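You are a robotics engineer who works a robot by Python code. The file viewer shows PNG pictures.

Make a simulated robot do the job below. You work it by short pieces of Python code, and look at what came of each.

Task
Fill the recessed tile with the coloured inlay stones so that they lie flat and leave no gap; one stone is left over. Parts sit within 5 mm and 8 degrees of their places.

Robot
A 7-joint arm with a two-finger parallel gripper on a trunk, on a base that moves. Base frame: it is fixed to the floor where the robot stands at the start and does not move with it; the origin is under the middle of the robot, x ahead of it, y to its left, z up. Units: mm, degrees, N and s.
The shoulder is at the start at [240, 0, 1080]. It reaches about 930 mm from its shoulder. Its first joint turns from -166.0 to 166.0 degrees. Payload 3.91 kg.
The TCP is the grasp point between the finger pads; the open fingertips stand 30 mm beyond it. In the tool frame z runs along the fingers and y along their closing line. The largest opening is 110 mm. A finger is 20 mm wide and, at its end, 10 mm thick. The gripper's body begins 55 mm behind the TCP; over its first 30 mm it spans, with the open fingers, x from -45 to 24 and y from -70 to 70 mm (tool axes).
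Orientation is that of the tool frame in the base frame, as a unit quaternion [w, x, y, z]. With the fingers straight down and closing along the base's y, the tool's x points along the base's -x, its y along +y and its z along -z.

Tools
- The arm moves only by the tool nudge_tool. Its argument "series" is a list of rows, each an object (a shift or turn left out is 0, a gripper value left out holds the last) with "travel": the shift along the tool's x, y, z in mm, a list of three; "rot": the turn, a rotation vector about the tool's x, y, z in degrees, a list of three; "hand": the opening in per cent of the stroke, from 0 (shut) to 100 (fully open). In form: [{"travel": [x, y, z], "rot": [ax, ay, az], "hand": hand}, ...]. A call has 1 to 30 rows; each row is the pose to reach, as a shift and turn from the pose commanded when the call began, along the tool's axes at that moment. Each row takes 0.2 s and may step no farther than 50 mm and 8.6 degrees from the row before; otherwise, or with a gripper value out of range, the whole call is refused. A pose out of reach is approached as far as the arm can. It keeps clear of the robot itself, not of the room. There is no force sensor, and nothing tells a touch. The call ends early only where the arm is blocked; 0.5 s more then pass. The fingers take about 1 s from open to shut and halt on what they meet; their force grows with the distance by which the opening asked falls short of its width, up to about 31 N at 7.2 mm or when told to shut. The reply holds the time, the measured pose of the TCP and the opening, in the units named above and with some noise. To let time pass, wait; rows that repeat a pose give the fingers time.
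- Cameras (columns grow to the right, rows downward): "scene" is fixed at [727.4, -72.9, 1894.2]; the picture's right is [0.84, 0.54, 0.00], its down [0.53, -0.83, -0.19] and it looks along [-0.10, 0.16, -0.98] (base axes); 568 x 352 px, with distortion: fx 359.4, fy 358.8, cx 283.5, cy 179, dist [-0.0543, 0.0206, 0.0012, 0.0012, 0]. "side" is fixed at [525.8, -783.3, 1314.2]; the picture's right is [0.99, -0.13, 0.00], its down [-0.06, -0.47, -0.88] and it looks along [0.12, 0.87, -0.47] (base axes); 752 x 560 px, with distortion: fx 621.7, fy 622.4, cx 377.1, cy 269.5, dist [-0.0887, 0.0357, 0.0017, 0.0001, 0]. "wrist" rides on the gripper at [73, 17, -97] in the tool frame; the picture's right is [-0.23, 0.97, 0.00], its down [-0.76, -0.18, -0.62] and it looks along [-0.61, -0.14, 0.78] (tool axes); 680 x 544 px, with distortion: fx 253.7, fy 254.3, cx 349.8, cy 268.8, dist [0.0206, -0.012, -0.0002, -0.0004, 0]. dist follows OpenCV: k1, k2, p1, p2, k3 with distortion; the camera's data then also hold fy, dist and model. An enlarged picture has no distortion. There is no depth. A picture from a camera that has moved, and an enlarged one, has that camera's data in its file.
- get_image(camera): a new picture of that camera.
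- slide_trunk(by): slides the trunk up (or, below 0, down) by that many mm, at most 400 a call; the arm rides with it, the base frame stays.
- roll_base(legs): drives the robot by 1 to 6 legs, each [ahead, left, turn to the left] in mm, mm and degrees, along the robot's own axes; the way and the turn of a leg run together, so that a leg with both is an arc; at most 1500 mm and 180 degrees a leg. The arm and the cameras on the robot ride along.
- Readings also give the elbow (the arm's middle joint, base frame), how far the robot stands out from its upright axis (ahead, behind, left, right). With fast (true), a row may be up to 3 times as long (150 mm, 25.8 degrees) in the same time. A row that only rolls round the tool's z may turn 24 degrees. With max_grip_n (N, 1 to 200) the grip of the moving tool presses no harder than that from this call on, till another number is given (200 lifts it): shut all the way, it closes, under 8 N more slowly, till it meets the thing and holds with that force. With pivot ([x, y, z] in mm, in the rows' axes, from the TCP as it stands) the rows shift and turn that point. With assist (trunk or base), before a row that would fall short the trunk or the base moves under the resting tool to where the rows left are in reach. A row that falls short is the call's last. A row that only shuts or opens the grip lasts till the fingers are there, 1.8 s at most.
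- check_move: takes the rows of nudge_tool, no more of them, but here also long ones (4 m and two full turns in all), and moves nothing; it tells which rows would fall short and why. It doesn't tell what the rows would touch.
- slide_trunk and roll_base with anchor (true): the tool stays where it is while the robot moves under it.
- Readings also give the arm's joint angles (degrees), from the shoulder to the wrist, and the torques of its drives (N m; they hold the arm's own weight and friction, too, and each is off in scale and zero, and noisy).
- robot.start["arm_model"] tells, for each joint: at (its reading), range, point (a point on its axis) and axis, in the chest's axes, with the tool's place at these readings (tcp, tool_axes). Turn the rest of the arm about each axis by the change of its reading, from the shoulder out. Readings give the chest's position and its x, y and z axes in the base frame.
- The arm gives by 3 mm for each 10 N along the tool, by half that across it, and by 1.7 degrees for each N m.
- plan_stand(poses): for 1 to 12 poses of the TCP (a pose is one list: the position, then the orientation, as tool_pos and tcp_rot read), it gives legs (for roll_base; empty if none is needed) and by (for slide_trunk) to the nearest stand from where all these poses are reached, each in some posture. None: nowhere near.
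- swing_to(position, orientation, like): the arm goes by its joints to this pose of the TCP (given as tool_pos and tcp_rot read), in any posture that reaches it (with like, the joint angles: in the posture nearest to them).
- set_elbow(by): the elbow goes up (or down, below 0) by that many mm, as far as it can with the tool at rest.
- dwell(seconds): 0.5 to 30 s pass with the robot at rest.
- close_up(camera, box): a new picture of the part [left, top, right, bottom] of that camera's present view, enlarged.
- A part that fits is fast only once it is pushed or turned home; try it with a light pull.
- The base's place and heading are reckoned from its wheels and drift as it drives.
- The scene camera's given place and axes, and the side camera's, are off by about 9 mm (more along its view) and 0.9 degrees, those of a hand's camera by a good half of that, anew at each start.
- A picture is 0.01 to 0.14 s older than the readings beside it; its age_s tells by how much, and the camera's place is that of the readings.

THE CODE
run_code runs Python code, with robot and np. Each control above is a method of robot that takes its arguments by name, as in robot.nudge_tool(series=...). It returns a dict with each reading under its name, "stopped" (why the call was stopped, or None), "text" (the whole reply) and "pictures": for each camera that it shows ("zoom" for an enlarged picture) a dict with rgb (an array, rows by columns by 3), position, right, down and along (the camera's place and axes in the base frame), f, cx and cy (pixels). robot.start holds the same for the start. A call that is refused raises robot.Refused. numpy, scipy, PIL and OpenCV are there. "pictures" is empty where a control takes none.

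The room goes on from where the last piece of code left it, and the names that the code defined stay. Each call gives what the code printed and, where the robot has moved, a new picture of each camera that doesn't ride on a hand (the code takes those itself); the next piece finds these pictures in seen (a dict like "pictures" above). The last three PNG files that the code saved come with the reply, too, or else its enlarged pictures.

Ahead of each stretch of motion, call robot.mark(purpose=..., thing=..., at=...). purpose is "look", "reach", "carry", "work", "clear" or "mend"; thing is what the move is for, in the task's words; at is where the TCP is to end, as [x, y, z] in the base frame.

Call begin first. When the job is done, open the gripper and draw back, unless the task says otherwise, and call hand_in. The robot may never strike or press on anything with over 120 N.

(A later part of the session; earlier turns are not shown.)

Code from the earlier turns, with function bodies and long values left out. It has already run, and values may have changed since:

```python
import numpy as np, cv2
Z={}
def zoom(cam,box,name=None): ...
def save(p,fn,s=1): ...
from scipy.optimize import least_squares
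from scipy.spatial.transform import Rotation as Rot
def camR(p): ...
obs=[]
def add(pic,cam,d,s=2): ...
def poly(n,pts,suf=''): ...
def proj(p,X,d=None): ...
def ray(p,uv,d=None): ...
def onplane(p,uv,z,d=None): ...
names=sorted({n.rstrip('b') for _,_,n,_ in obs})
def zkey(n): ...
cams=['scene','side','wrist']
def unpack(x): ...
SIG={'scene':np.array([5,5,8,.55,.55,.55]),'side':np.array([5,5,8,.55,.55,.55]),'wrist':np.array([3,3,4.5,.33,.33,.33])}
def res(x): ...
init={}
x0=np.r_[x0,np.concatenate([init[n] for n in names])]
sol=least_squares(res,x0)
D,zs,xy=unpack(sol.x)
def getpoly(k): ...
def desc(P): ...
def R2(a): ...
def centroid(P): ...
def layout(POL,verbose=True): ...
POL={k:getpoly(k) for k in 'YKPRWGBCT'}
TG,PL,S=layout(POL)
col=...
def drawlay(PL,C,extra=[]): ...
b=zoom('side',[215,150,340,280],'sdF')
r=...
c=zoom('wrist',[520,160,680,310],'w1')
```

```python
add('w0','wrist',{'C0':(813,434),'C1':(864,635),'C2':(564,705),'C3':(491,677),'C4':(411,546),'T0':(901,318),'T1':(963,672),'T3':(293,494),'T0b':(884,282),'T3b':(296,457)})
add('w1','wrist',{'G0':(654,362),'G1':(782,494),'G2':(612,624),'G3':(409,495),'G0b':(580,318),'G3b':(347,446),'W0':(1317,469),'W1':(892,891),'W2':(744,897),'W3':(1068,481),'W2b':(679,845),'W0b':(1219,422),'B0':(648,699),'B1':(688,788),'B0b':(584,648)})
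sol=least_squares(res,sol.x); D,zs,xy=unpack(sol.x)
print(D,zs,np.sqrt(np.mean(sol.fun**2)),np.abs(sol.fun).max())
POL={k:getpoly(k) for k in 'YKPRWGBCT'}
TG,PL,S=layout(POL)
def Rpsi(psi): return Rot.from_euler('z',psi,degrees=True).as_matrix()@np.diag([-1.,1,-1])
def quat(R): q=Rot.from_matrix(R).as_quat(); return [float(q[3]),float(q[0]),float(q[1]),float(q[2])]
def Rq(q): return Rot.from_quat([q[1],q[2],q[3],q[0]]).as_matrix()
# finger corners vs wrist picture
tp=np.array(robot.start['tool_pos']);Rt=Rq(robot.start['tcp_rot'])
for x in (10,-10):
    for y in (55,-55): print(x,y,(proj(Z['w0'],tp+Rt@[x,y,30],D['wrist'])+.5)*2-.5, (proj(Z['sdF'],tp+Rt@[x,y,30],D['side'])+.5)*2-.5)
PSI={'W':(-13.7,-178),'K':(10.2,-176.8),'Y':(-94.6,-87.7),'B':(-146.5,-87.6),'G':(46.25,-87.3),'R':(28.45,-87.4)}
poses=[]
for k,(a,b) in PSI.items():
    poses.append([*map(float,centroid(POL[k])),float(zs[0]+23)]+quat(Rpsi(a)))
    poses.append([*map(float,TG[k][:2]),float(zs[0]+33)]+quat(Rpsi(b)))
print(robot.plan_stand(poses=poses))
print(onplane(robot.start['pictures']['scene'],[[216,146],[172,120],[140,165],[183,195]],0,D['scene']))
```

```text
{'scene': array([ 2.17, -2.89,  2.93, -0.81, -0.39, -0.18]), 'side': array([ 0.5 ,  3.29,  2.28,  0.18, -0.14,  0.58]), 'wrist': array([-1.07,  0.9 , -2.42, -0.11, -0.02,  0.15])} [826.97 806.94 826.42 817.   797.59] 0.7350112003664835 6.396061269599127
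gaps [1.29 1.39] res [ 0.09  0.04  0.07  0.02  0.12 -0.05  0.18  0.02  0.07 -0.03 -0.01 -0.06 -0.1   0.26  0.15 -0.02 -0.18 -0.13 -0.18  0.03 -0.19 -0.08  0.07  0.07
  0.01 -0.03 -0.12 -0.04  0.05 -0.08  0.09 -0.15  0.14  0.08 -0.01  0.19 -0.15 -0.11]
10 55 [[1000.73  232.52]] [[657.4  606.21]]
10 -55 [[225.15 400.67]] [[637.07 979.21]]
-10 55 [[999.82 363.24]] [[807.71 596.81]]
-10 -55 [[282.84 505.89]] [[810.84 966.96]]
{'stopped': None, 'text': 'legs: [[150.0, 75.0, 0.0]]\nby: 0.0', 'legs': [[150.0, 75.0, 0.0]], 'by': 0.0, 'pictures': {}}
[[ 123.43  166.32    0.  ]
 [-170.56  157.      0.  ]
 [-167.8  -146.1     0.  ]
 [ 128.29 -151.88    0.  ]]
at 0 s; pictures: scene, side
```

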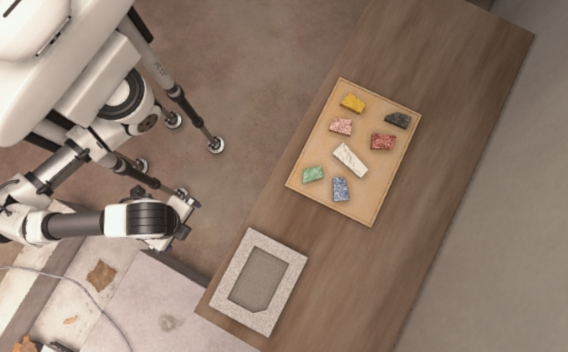

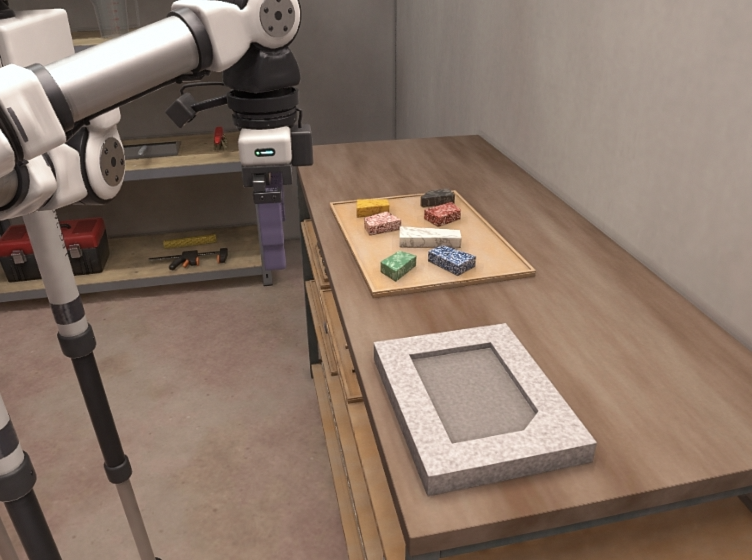

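```python
r=res(sol.x)[:2*len(obs)].reshape(-1,2)*0.7
for o,e in zip(obs,r):
    if np.abs(e).max()>1.2: print(o[0],o[2],e)
def rows_from(cmd,pts):
    p0,psi0=np.array(cmd[:3]),cmd[3]; R0=Rpsi(psi0); out=[]
    for w in pts:
        d={'travel':[float(v) for v in R0.T@(np.array(w[:3])-p0)],'rot':[0.,0.,float(-(w[3]-psi0))]}
        if len(w)>4 and w[4] is not None: d['hand']=float(np.clip(w[4]/1.1,0,100))
        out.append(d)
    return out
sh=np.array([110,75,0,0.])
def test(seq,sh=sh,cmd=None):
    if cmd is None: cmd=np.r_[robot.start['tool_pos'],0]
    pts=[];prev=cmd+sh
    for w in seq:
        w=np.array(w,float); n=int(abs(w[3]-prev[3])//150)+1
        for i in range(1,n+1): pts.append(prev+(w-prev)*i/n-sh)
        prev=w
    try: return robot.check_move(series=rows_from(cmd,pts))['text']
    except robot.Refused as e: return 'REF '+str(e)
pk=lambda k,psi,z=860:[*centroid(POL[k]),z,psi]
pc=lambda k,psi,z=865:[*TG[k][:2],z,psi]
print(test([pk('W',-13.7),pc('W',-178),pk('K',-169.8),pc('K',3.2),pk('Y',-94.6),pc('Y',-87.7)]))
print(test([pk('W',-13.7),pc('W',-178),pk('K',10.2),pc('K',-176.8)]))
print(test([pk('Y',-94.6),pc('Y',-87.7),pk('B',-146.5),pc('B',-87.6),pk('G',46.25),pc('G',-87.3)]))
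print(test([pc('G',-87.3),pk('R',28.45),pc('R',-87.4)]))
```

```text
sc3 G3 [ 0.15 -1.35]
w0 T3 [-4.48  2.18]
w0 T3b [2.11 0.13]
would fall short: row 6 (row 6: joint 7 at its end (1 is at the shoulder); short by 4.0 mm and 1.0 degrees; another posture of the arm reaches the last pose; with assist the robot looks for a place from which the rows are in reach)
every row is in reach
every row is in reach
every row is in reach
at 0 s; pictures: scene, side
```

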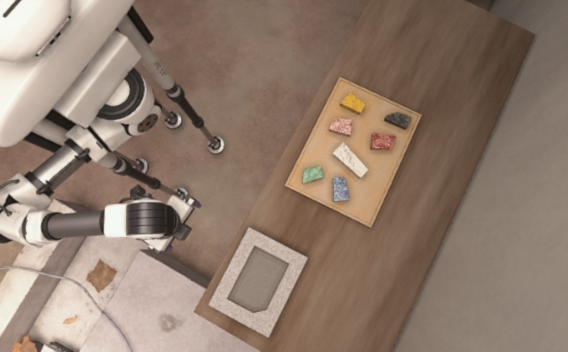

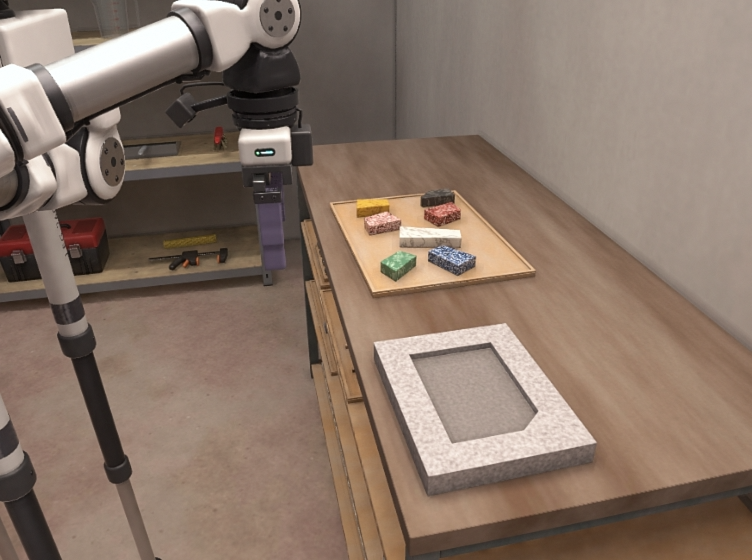

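```python
obs=[o for o in obs if not(o[0]=='w0' and o[2] in('T3',))]
sol=least_squares(res,sol.x); D,zs,xy=unpack(sol.x)
POL={k:getpoly(k) for k in 'YKPRWGBCT'}
TG,PL,S=layout(POL)
print(D,zs)
cW=centroid(POL['W'])
robot.mark(purpose='reach',thing='white inlay stone',at=[float(cW[0]),float(cW[1]),float(zs[0]+22)])
r=robot.roll_base(legs=[[110,75,0]])
print(r['text'])
LAST=r
w=robot.get_image(camera='wrist')['pictures']['wrist']; Z['wA']=w
print({a:b for a,b in w.items() if a!='rgb'})
save(w,'a.png',2)
```

```text
gaps [1.34 1.33] res [ 0.08  0.    0.01  0.08  0.09 -0.02  0.16  0.02  0.09  0.   -0.01 -0.07 -0.12  0.22  0.15  0.02 -0.18 -0.12 -0.19  0.05 -0.18 -0.07  0.04  0.05
  0.03 -0.03 -0.13 -0.02  0.07 -0.09  0.1  -0.14  0.12  0.12 -0.04  0.16 -0.11 -0.13]
{'scene': array([ 1.14, -3.26,  2.06, -0.84, -0.3 , -0.18]), 'side': array([ 0.65,  2.56,  1.73,  0.19, -0.11,  0.56]), 'wrist': array([-0.94,  0.87, -1.28, -0.2 ,  0.09,  0.23])} [827.95 807.92 827.24 817.81 798.46]
t: 1.6
tool_pos: [605.3, -95.3, 1056.4]
tcp_rot: [0.0, 0.0, 1.0, 0.0]
width: 110.1
joint angles: [102.3, 100.9, -61.0, 132.3, -61.8, 103.0, -143.9]
joint torques: [-0.09, 10.33, 6.12, -3.95, 0.12, -0.07, -0.11]
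elbow: [306.8, -273.5, 1163.8]
trunk travel left (down, up): [-595.0, 88.0]
robot x, y, heading: [115.5, 77.2, 0.1]
stands out: [545.0, 340.0, 340.0, 424.0]
chest position: [251.6, 73.9, 1078.9]
chest axes: [[1.0, -0.0007, -0.0003], [0.0007, 1.0, -0.0002], [0.0003, 0.0002, 1.0]]
{'position': array([ 532. ,  -79. , 1152.4]), 'right': array([ 0.23,  0.97, -0.  ]), 'down': array([ 0.76, -0.18,  0.62]), 'along': array([ 0.61, -0.14, -0.78]), 'f': 253.7, 'cx': 349.8, 'cy': 268.8, 'fy': 254.3, 'dist': array([ 0.02, -0.01, -0.  , -0.  ,  0.  ]), 'model': 'radial', 'age_s': 0.041}
at 2 s; pictures: scene, side, a.png
```

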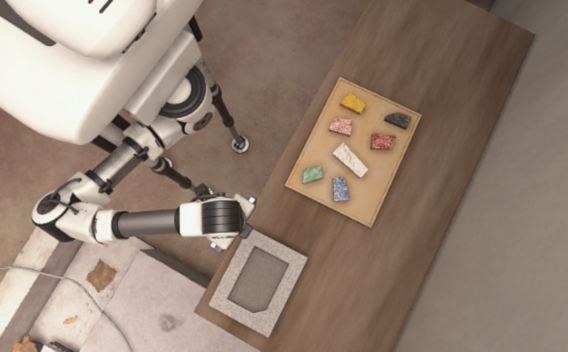

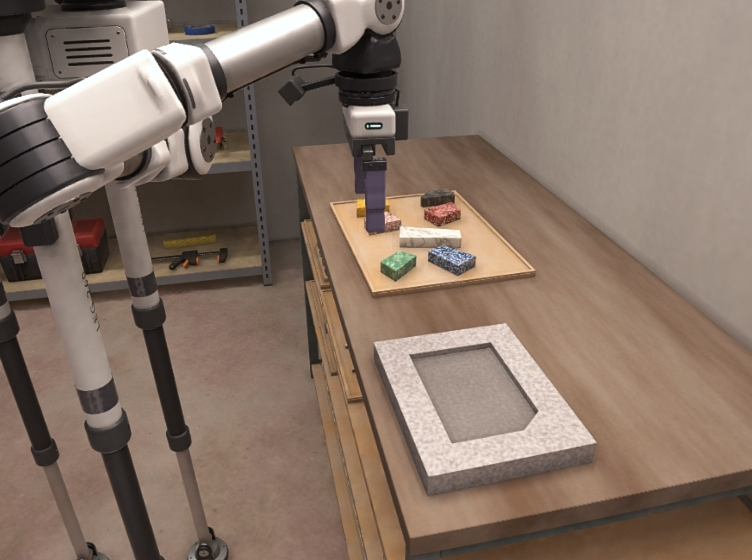

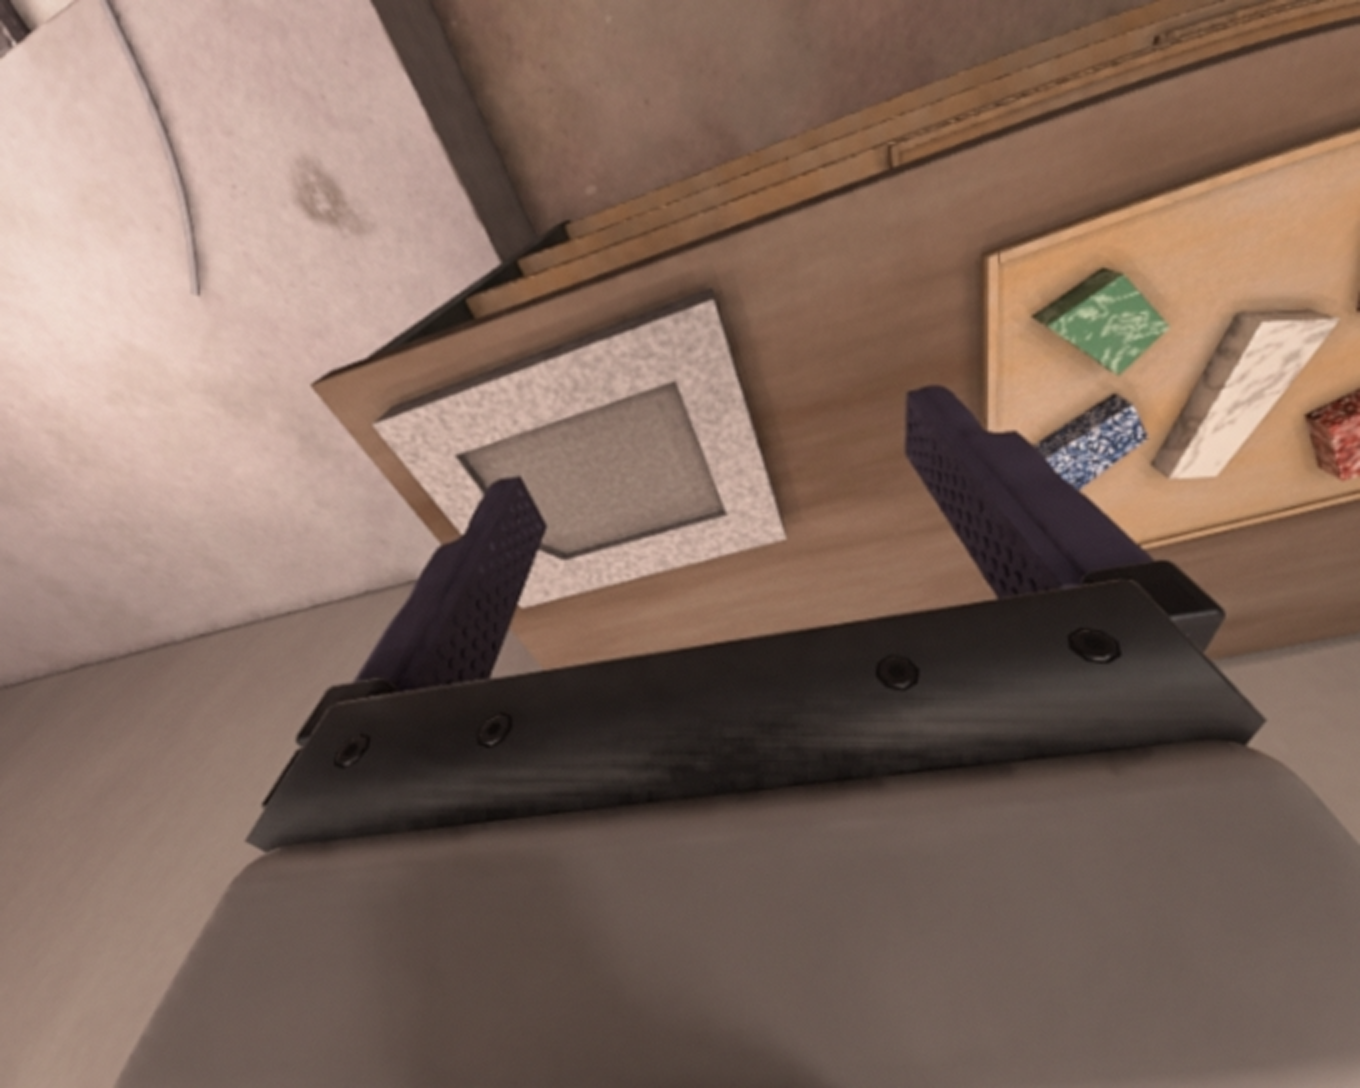

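```python
from scipy.ndimage import map_coordinates, gaussian_filter
ST={}  # station of each picture
for n in ('w0','w1'): ST[n]='s0'
STN={'s0':dict(pos=np.array(robot.start['tool_pos']),R=Rq(robot.start['tcp_rot']),w=110.1)}
CAM={n:('scene' if n.startswith('sc') else 'side' if n.startswith('sd') else 'wrist') for n in Z}
def newstation(name,r):
    STN[name]=dict(pos=np.array(r['tool_pos']),R=Rq(r['tcp_rot']),w=r['width'])
def shot(cam,box,name,st=None):
    p=zoom(cam,[int(round(b)) for b in box],name); CAM[name]=cam; ST[name]=st; return p
newstation('sA',LAST)
shot('wrist',[175,135,405,315],'wA1','sA'); shot('wrist',[505,115,680,255],'wA2','sA')
shot('wrist',[400,160,520,256],'wA3','sA'); shot('wrist',[200,205,320,301],'wA4','sA')
shot('side',[320,130,440,240],'sdA','sA')
# extra sharp fixed-camera pictures of the stones and the recess
shot('side',[345,185,470,245],'sd3'); shot('side',[365,215,490,290],'sd4'); shot('side',[400,335,545,450],'sd5')
save(Z['wA3'],'a.png',2);save(Z['wA4'],'b.png',2);save(Z['sdA'],'c.png',2)
```

```text
at 2 s; pictures: a.png, b.png, c.png
```

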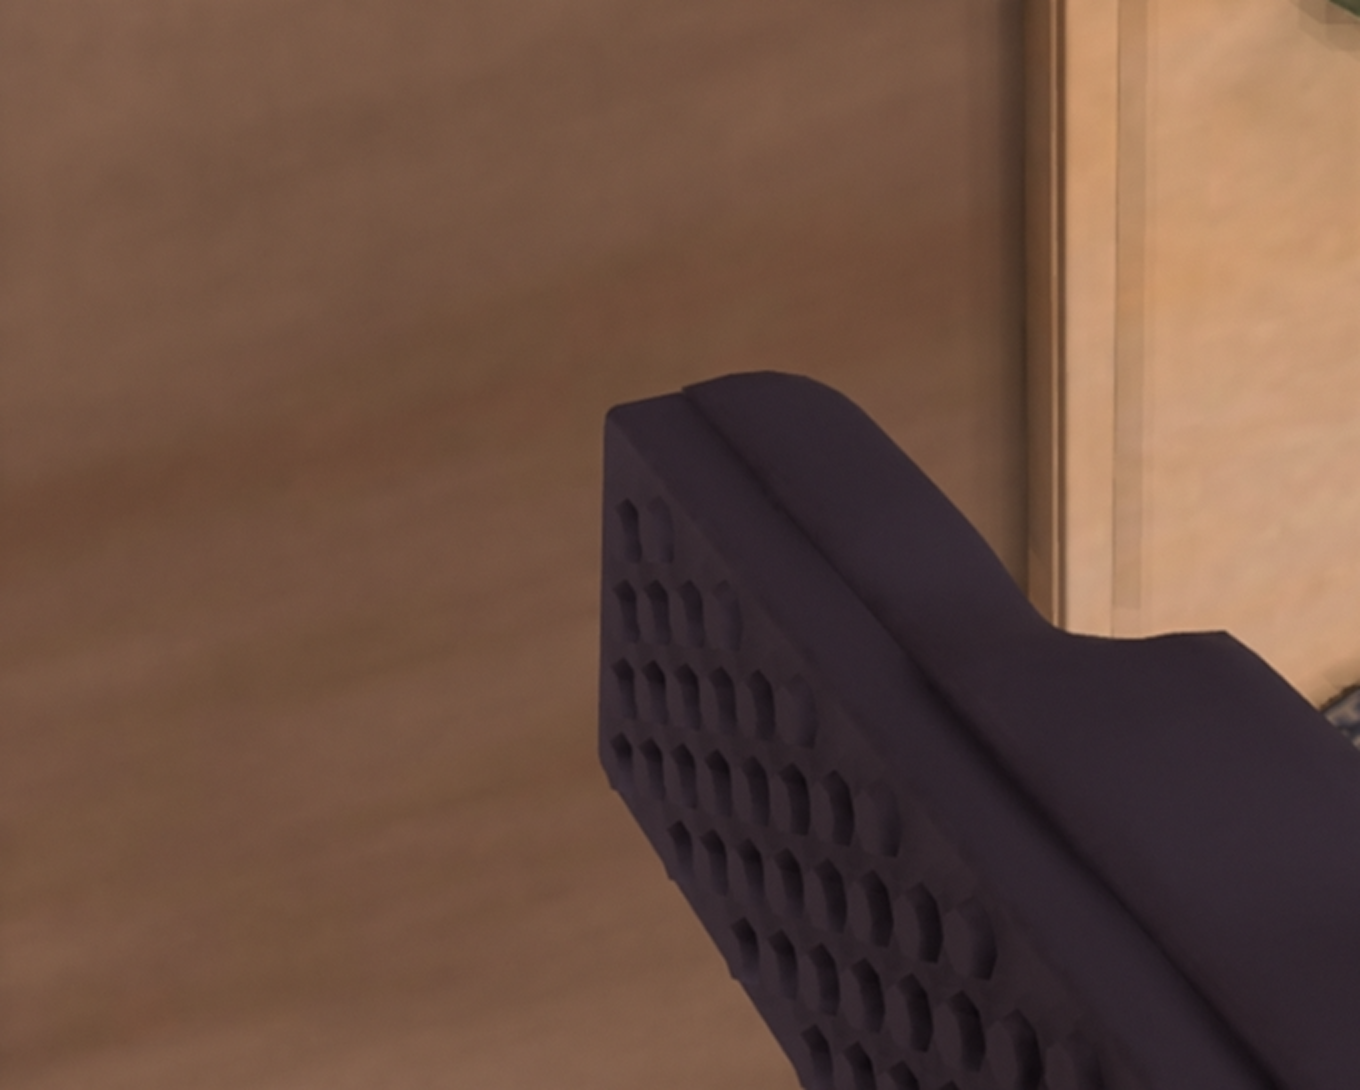

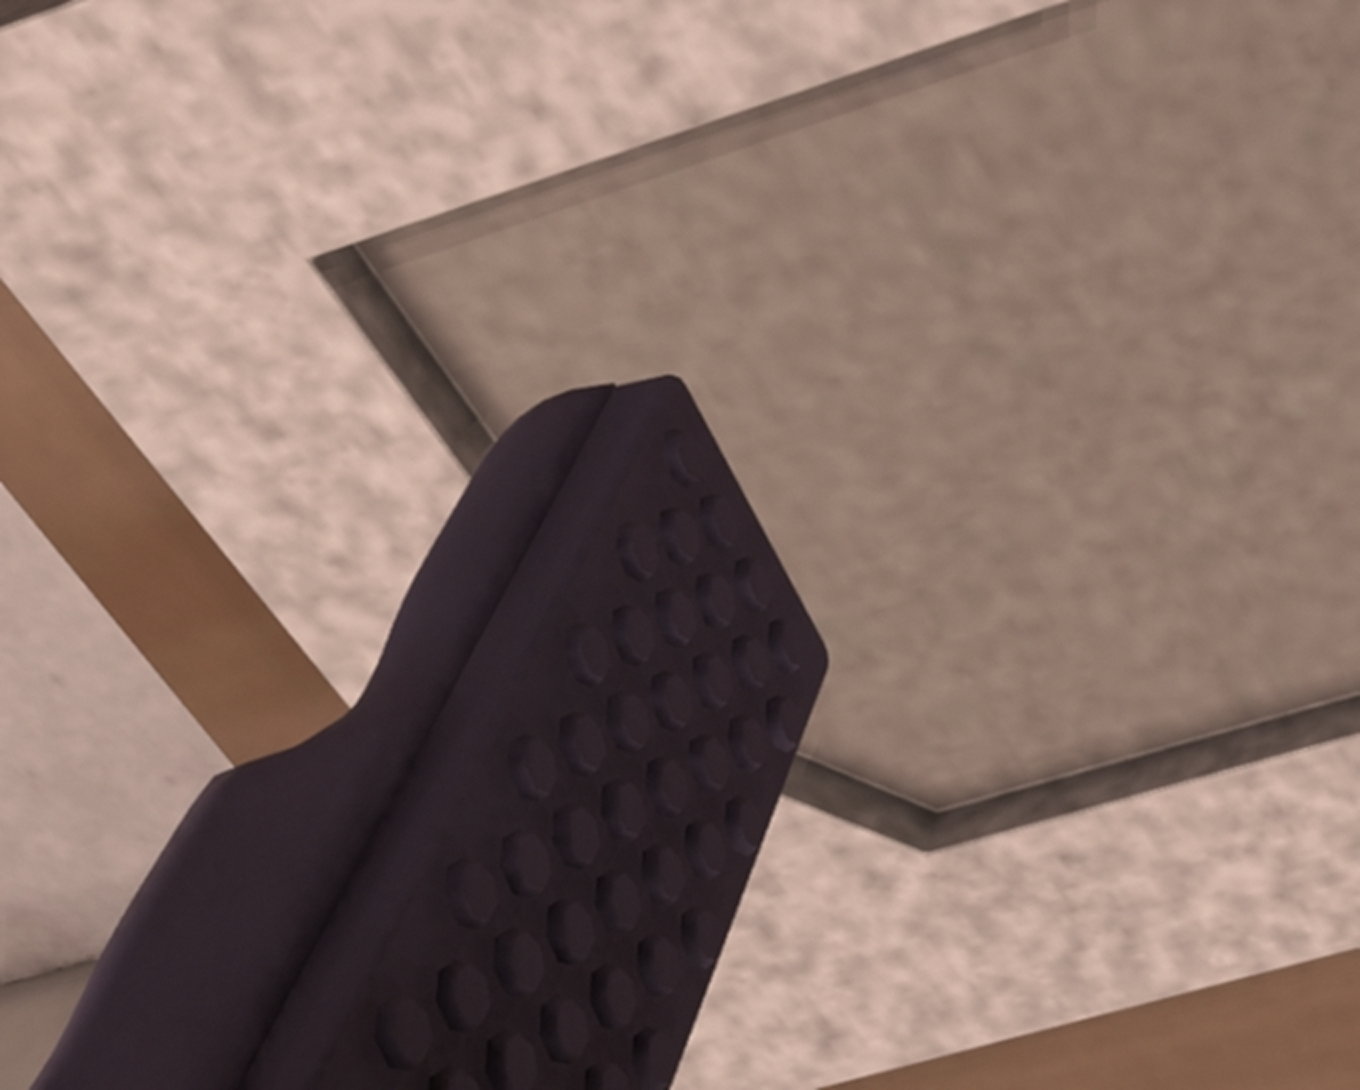

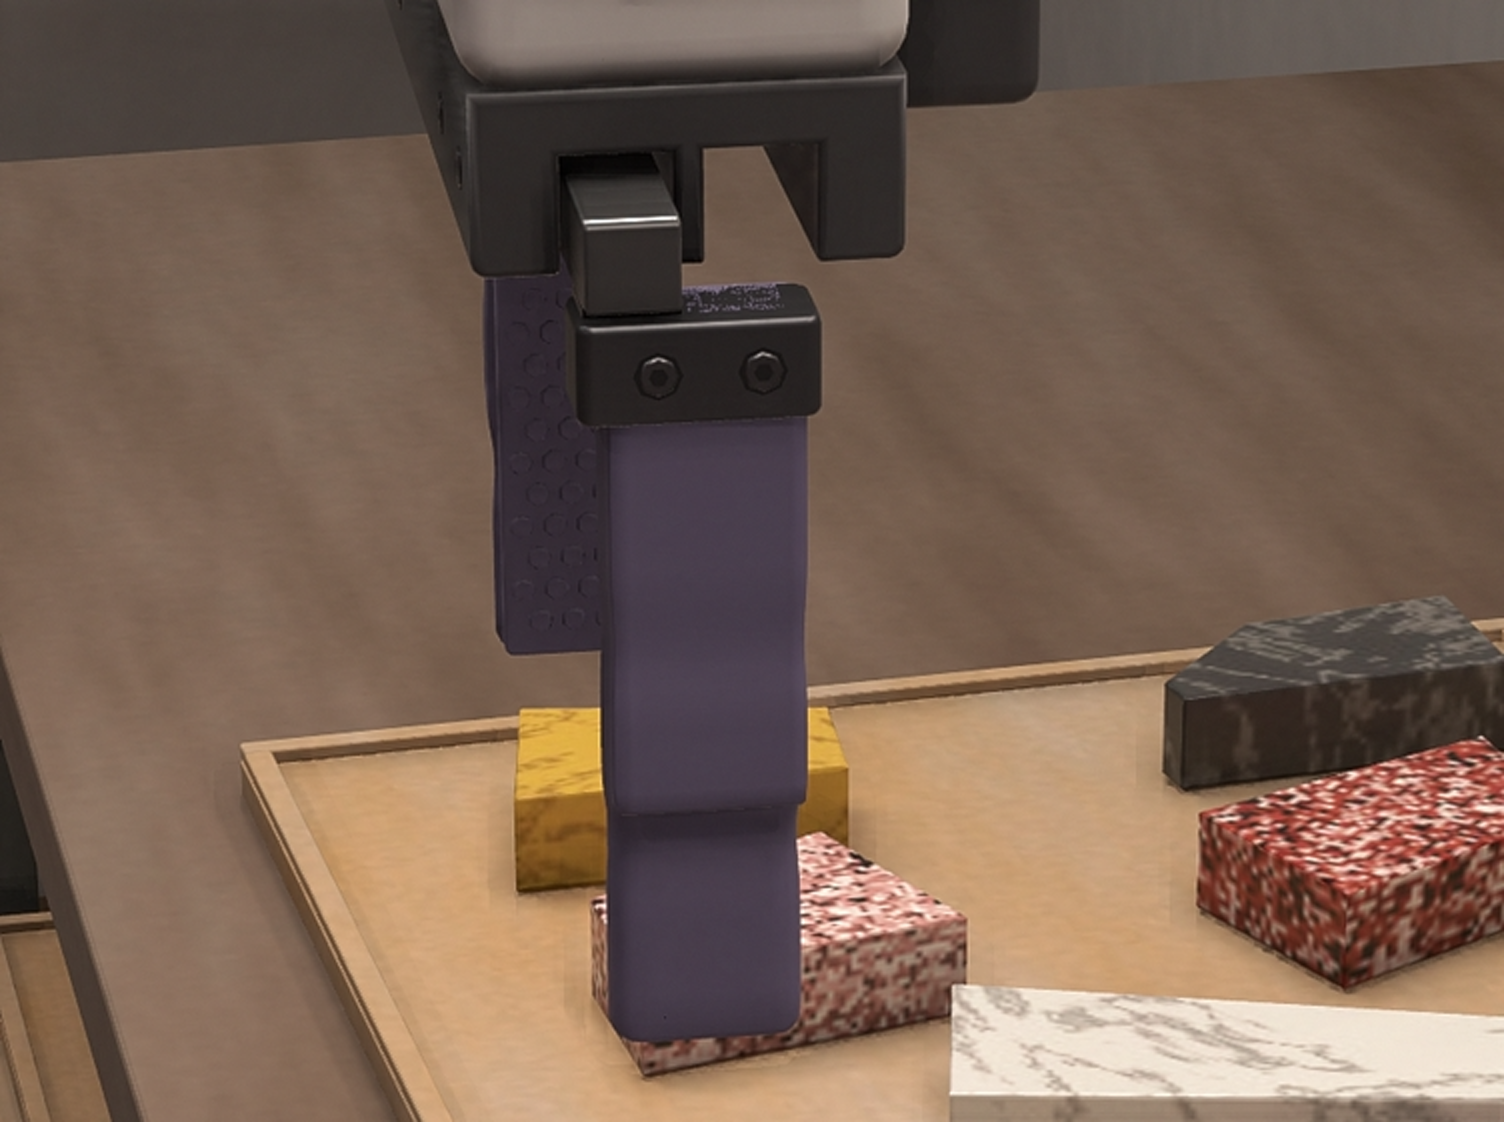

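```python
CMD=np.array([605.3,-95.3,1056.4,0.03]); HAND=110.
LOG=[]
def psi_of(R): return np.degrees(np.arctan2(-R[1,0],-R[0,0]))
def run(pts,**kw):
    global CMD,HAND,LAST
    rows=rows_from(CMD,pts)
    r=robot.nudge_tool(series=rows,**kw)
    CMD=np.array(pts[-1][:4],float)
    for w in pts:
        if len(w)>4 and w[4] is not None: HAND=w[4]
    LAST=r; R=Rq(r['tcp_rot'])
    LOG.append((CMD.copy(),r))
    print('t',r['t'],'stopped',r['stopped'],'cmd',CMD,'meas',r['tool_pos'],'psi %.2f'%psi_of(R),'tilt',np.degrees(R[:2,2]),'w',r['width'],'q',r['joint angles'])
    if r['stopped'] or 'short' in r['text']: print(r['text'])
    return r
def trap(t,a=0.3):
    t=np.clip(t,0,1); v=1/(1-a)
    return np.where(t<a,v*t*t/(2*a),np.where(t>1-a,1-v*(1-t)**2/(2*a),v*(t-a/2)))
def line(a,b,n,hand=None,h0=None):
    a=np.array(a[:4],float);b=np.array(b[:4],float)
    return [[*(a+(b-a)*trap(i/n,0.35)),None if hand is None else (hand if h0 is None else h0+(hand-h0)*i/n)] for i in range(1,n+1)]
FACES={'W':(0,2),'K':(0,2),'Y':(1,3),'B':(0,2),'G':(0,2),'R':(0,2)}
def grip(P,k,psi_near,shift=6.):
    i,j=FACES[k]; n=len(P)
    t1=P[(i+1)%n]-P[i]; t2=P[j]-P[(j+1)%n]; t1/=np.linalg.norm(t1);t2/=np.linalg.norm(t2)
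    t=(t1+t2)/np.linalg.norm(t1+t2); nn=np.array([-t[1],t[0]]); c=centroid(P)
    def span(c):
        o=[]
        for a,d in((P[i],t1),(P[j],t2)): o.append(np.linalg.solve(np.c_[nn,-d],a-c)[0])
        return np.array(o)
    wid=lambda c:abs(np.diff(span(c))[0])
    sg=1 if wid(c+t)<wid(c) else -1
    c=c+sg*shift*t; c=c+nn*span(c).mean()
    psi=np.degrees(np.arctan2(t[1],t[0])); psi=psi+180*np.round((psi_near-psi)/180)
    return c,psi,wid(c-sg*10*t)
def fingers2d(c,psi,w,th=10):
    return [c+np.array([[-10,s*w/2],[10,s*w/2],[10,s*(w/2+th)],[-10,s*(w/2+th)]])@R2(psi).T for s in(1,-1)]
def pdist(A,B):
    def d(P,Q): return min(-cv2.pointPolygonTest(np.float32(Q),(float(p[0]),float(p[1])),True) for p in P)
    return min(d(A,B),d(B,A))
for k in 'WKYBGR':
    c,psi,w=grip(POL[k],k,PSI[k][0])
    print(k,c,round(psi,1),round(w,1),[round(min(pdist(f,POL[o]) for o in 'YKPRWGB' if o!=k),1) for f in fingers2d(c,psi,w+18)])
c,psi,w=grip(POL['W'],'W',-14)
tgt=[*c,zs[0]+30+35,psi]
robot.mark(purpose='reach',thing='white inlay stone',at=[float(c[0]),float(c[1]),float(zs[0]+22)])
r=run(line(CMD,tgt,14,hand=w+18,h0=110))
newstation('sW',r)
wp=robot.get_image(camera='wrist')['pictures']['wrist']; save(wp,'a.png',2); print(wp['position'])
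```

```text
W [763.47 247.58] -13.5 42.1 [33.5, 15.8]
K [814.32 445.54] 10.3 37.9 [85.2, 19.5]
Y [674.87 418.67] -94.6 66.3 [46.9, 74.1]
B [783.41 158.88] -146.4 71.0 [90.9, 17.1]
G [687.49 153.41] 46.1 38.3 [61.4, 38.7]
R [816.61 356.95] 28.5 45.6 [27.0, 63.3]
t 5.0 stopped None cmd [763.47 247.58 892.95 -13.47] meas [763.8, 247.2, 892.7] psi -13.44 tilt [-0.25 -0.2 ] w 59.9 q [34.0, 104.4, -96.4, 114.6, -79.3, 78.6, -87.9]
[696.1 280.4 988.8]
at 5 s; pictures: scene, side, a.png
```

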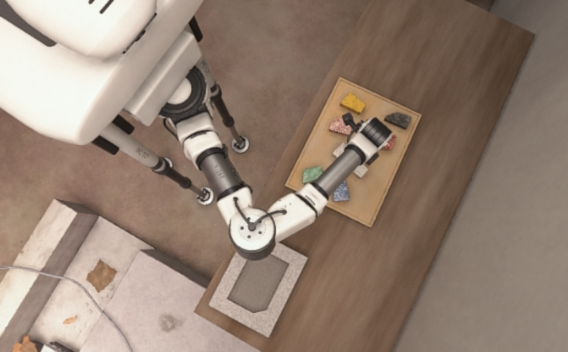

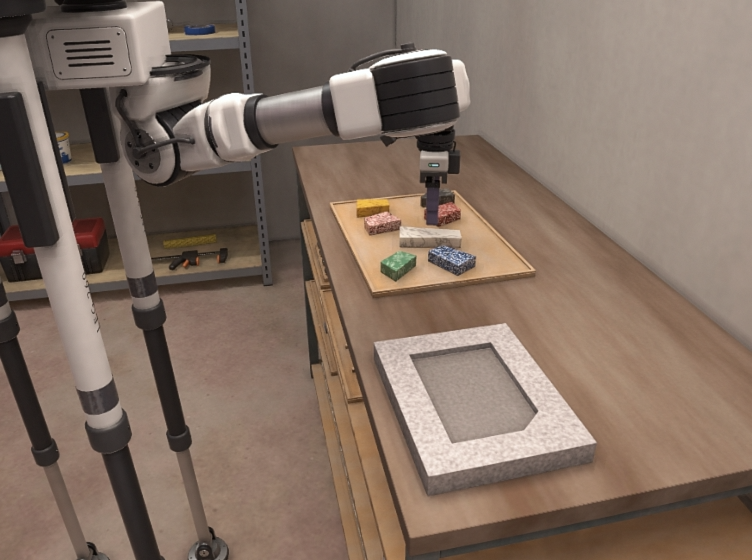

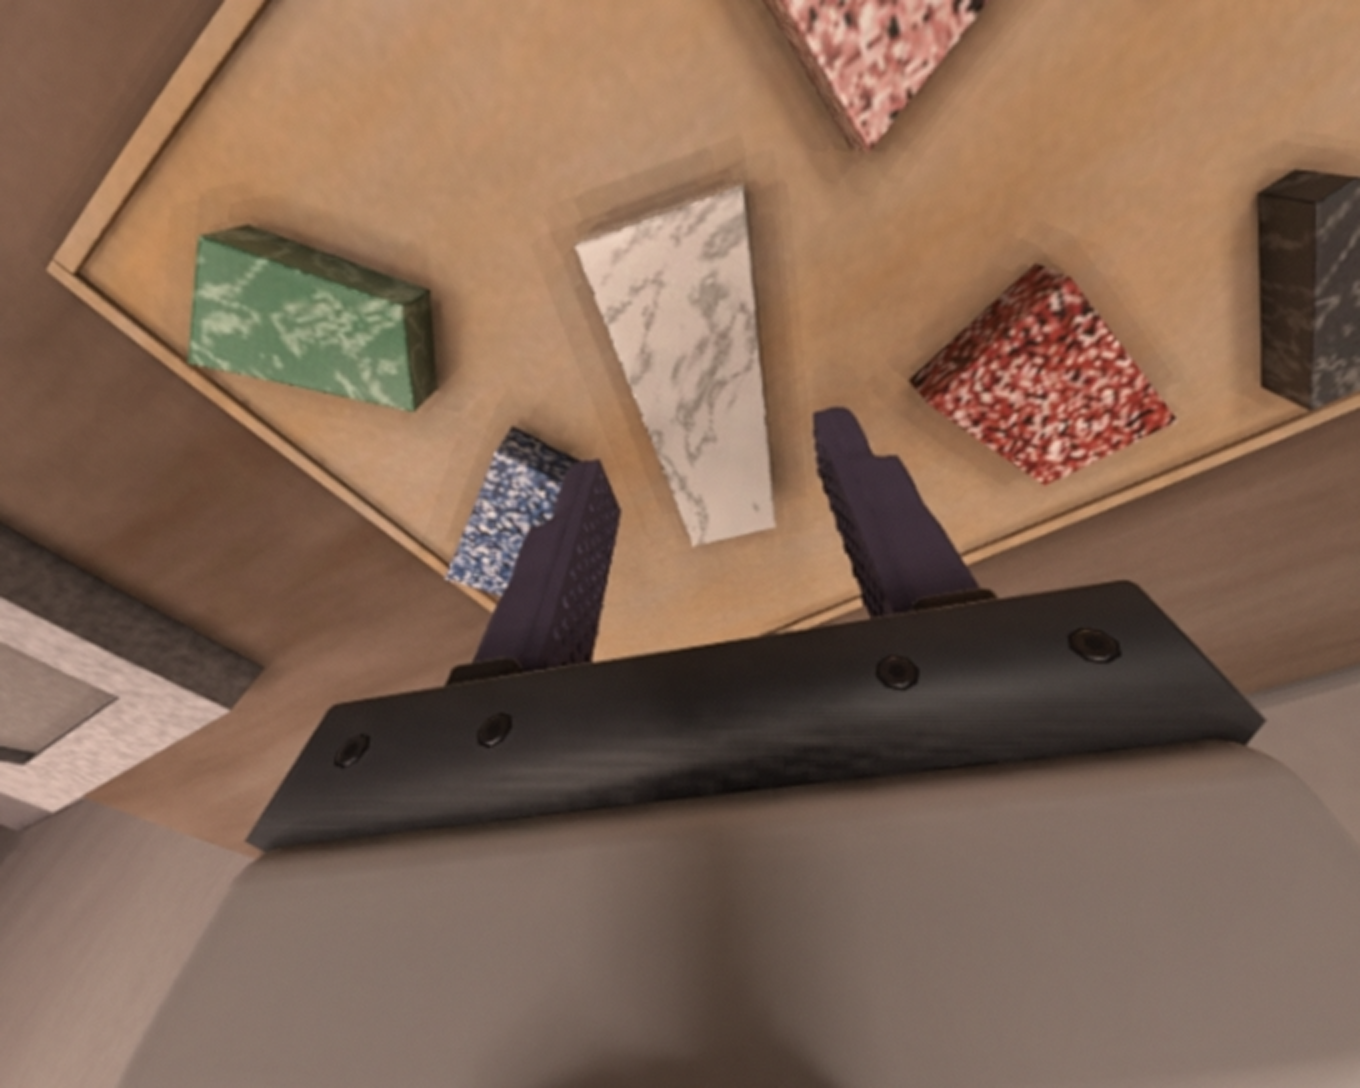

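```python
def mount(p,st):
    s=STN[st]; return s['R'].T@(p['position']-s['pos']), s['R'].T@camR(p)
shot('wrist',[250,75,450,290],'wW1','sW'); shot('wrist',[80,95,320,305],'wW2','sW'); shot('wrist',[440,70,680,260],'wW3','sW'); shot('wrist',[280,185,440,313],'wW4','sW')
shot('side',[380,175,490,257],'sdW','sW')
for n in('w0','wA1','wW1'): 
    a,b=mount(Z[n],ST[n]); print(a,Rot.from_matrix(b).as_rotvec(degrees=True))
def prism_planes(top,bot):
    c=np.r_[top,bot].mean(0); pl=[]
    def addp(a,b,d):
        n=np.cross(b-a,d-a); n/=np.linalg.norm(n)
        if n@(c-a)>0: n=-n
        pl.append(np.r_[n,-n@a])
    addp(top[0],top[1],top[2]); addp(bot[0],bot[1],bot[2])
    for i in range(len(top)): addp(top[i],top[(i+1)%len(top)],bot[i])
    return np.array(pl)
def hits(o,X,pl,grow=0.):
    d=X-o; num=-(pl[:,:3]@o+pl[:,3]-grow); den=d@pl[:,:3].T
    with np.errstate(divide='ignore',invalid='ignore'): t=num[None]/den
    tin=np.where(den<0,t,-np.inf).max(1); tout=np.where(den>0,t,np.inf).min(1)
    return (tin<tout)&(tin<1)&(tout>0)
def box(pos,R,x,y,z):
    f=lambda zz:np.array([pos+R@[a,b,zz] for a,b in((x[0],y[0]),(x[1],y[0]),(x[1],y[1]),(x[0],y[1]))])
    return prism_planes(f(z[0]),f(z[1]))
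def gripper_occ(pos,R,w,cam):
    o=[box(pos,R,(-46,25),(-71,71),(-92,-54))]
    for s in(1,-1):
        o.append(box(pos,R,(-10.5,10.5),(s*(w/2-.3),s*(w/2+11)),(-55,30.3)))
        o.append(box(pos,R,(-11,11),(s*(w/2+2),s*(w/2+21)),(-55,12)))
        o.append(box(pos,R,(-14,14),(s*(w/2-1),s*(w/2+24)),(-70,-40)))
    if cam!='wrist':
        o.append(box(pos,R,(-48,45),(-60,60),(-260,-85))); o.append(box(pos,R,(30,100),(-12,45),(-140,-80)))
    return o
def inpoly(Q,P,m=0):
    P=np.float32(P[:,:2]); return np.array([cv2.pointPolygonTest(P,(float(q[0]),float(q[1])),True)>m for q in Q])
GI={}
def findline(name,a,b,k):
    if name not in GI: GI[name]=gaussian_filter(Z[name]['rgb'].astype(np.float32),(0.8,0.8,0))
    im=GI[name]; L=np.linalg.norm(b-a); t=(b-a)/L; n=np.array([-t[1],t[0]])
    M=int(min(max(L/1.5,8),120)); s=np.linspace(0,1,M); st=0.25
    off=np.arange(-k-2,k+2.01,st)
    P=a+s[:,None,None]*(b-a)+off[None,:,None]*n
    V=np.stack([map_coordinates(im[...,c],[P[...,1],P[...,0]],order=1,mode='nearest') for c in range(3)],-1)
    G=np.zeros_like(V); G[:,3:-3]=(V[:,6:]-V[:,:-6])/1.5
    best=(-1,0,0); K=int(k/st); c0=len(off)//2; ar=np.arange(M)
    mt=min(k,max(1.5,L*0.035))
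    for dl in np.arange(-mt,mt+.01,0.25):
        sh=np.round(dl*(2*s-1)/st).astype(int)
        idx=np.clip(c0+np.arange(-K,K+1)[None]+sh[:,None],0,len(off)-1)
        sc=np.linalg.norm(G[ar[:,None],idx].mean(0),axis=1)*(1-0.25*(np.arange(-K,K+1)/K)**2)
        j=sc.argmax()
        if sc[j]>best[0]: best=(sc[j],(j-K)*st,dl)
    sc,o,dl=best
    return a+(o-dl)*n,b+(o+dl)*n,sc,o
def measure(name,d,objs,occ,k,which=None,minlen=14,bottoms=True):
    """objs: {key:(top,bot)}; returns line measurements"""
    p=Z[name]; H,Wd=p['rgb'].shape[:2]; o=ray(p,[0,0],d)[0]; out=[]
    PLN={key:prism_planes(*v) for key,v in objs.items() if key not in 'C'}
    for key,(top,bot) in objs.items():
        if which and key not in which: continue
        n=len(top); V=np.r_[top,bot]; E=[]
        ctr=top.mean(0); fr=[]
        for i in range(n):
            j=(i+1)%n; nn=np.cross(top[j]-top[i],bot[i]-top[i]); nn/=np.linalg.norm(nn)
            if nn@(ctr-top[i])>0: nn=-nn
            if key=='C': nn=-nn
            v=o-(top[i]+top[j])/2; fr.append(nn@v/np.linalg.norm(v))
        for i in range(n):
            j=(i+1)%n
            q=proj(p,np.array([top[i],top[j],bot[i],bot[j]]),d); tt=(q[1]-q[0])/np.linalg.norm(q[1]-q[0]); thick=abs((q[2]+q[3]-q[0]-q[1])@[-tt[1],tt[0]])/2
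            if fr[i]>0 and thick<5: continue
            kk=min(k,thick*0.45) if fr[i]>0 else k
            E.append((i,j,1.,kk))
            if fr[i]>0 and bottoms: E.append((n+i,n+j,0.35,kk))
            if key!='C' and (fr[i]>0.1)!=(fr[i-1]>0.1) and min(fr[i],fr[i-1])<0: E.append((i,n+i,0.6,k))
        for i,j,wt,kk in E:
            s=np.linspace(0.05,0.95,61); X=V[i]+s[:,None]*(V[j]-V[i])
            if (((X-o)@camR(p)[:,2])<20).any(): continue
            q=proj(p,X,d); ok=(q[:,0]>6)&(q[:,0]<Wd-7)&(q[:,1]>6)&(q[:,1]<H-7)
            if not ok.any(): continue
            for k2,pl in PLN.items():
                if k2==key or k2=='T': continue
                ok&=~hits(o,X+(o-X)/np.linalg.norm(o-X,axis=1)[:,None]*0.0,pl,0.6)
            for pl in occ: ok&=~hits(o,X,pl,1.0)
            if 'C' in objs and key!='T':
                Ct=objs['C'][0]; zt=Ct[0,2]; low=(X[:,2]<zt-0.3)&inpoly(X,objs['T'][0])
                if low.any():
                    Y=o+(X-o)*((zt-o[2])/(X[:,2]-o[2]))[:,None]; ok&=~low|inpoly(Y,Ct,0.7)
            runs=np.split(np.arange(61),np.where(np.diff(ok.astype(int))!=0)[0]+1)
            for rn in runs:
                if not ok[rn[0]]: continue
                L=np.linalg.norm(q[rn[-1]]-q[rn[0]])
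                if L<minlen: continue
                a,b,sc,of=findline(name,q[rn[0]],q[rn[-1]],max(kk,1.))
                if sc<4: continue
                t=(b-a)/np.linalg.norm(b-a); nn=np.array([-t[1],t[0]])
                out.append(dict(pic=name,key=key,i=i,j=j,s=np.array([s[rn[0]],s[rn[-1]]]),n=nn,c=nn@a,a=a,b=b,w=wt*min(1,sc/15)*min(1.3,np.sqrt(L/60)),sc=sc))
    return out
def overlay(name,d,objs,ms=(),s=2,extra=()):
    p=Z[name]; im=cv2.resize(p['rgb'],None,fx=s,fy=s,interpolation=cv2.INTER_CUBIC)
    f=lambda q:tuple(int(v) for v in np.clip(((q+.5)*s-.5)*8,-1e6,1e6))
    o=ray(p,[0,0],d)[0]
    for key,(top,bot) in objs.items():
        if (((top-o)@camR(p)[:,2])<20).any(): continue
        q=proj(p,top,d); qb=proj(p,bot,d)
        for i in range(len(q)):
            cv2.line(im,f(q[i]),f(q[(i+1)%len(q)]),(0,255,255),1,cv2.LINE_AA,3); cv2.circle(im,f(qb[i]),16,(0,255,255),1,cv2.LINE_AA,3)
    for m in ms:
        if m['pic']==name:
            for e in('a','b'): cv2.circle(im,f(m[e]),24,(255,0,255),-1,cv2.LINE_AA,3)
    for X in extra: cv2.circle(im,f(proj(p,X,d)[0]),24,(0,255,0),1,cv2.LINE_AA,3)
    return im
def statics(xy,zs):
    o={}
    for k in 'YKPRWGBCT':
        P=np.array([xy[n] for n in names if n[0]==k]); zt,zb=(zs[2],zs[3]) if k=='C' else (zs[2],zs[4]) if k=='T' else (zs[0],zs[1])
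        o[k]=(np.c_[P,np.full(len(P),zt)],np.c_[P,np.full(len(P),zb)])
    return o
OB=statics(xy,zs)
save(overlay('wW1',D['wrist'],OB),'a.png');save(Z['wW4'],'b.png',2);save(Z['sdW'],'c.png',2)
```

```text
[ 73.67  17.25 -95.  ] [-27.41 -34.58  98.92]
[ 73.3  16.3 -96. ] [-27.23 -34.58  98.87]
[ 73.9   16.13 -95.91] [-27.5  -34.61  98.74]
at 5 s; pictures: a.png, b.png, c.png
```

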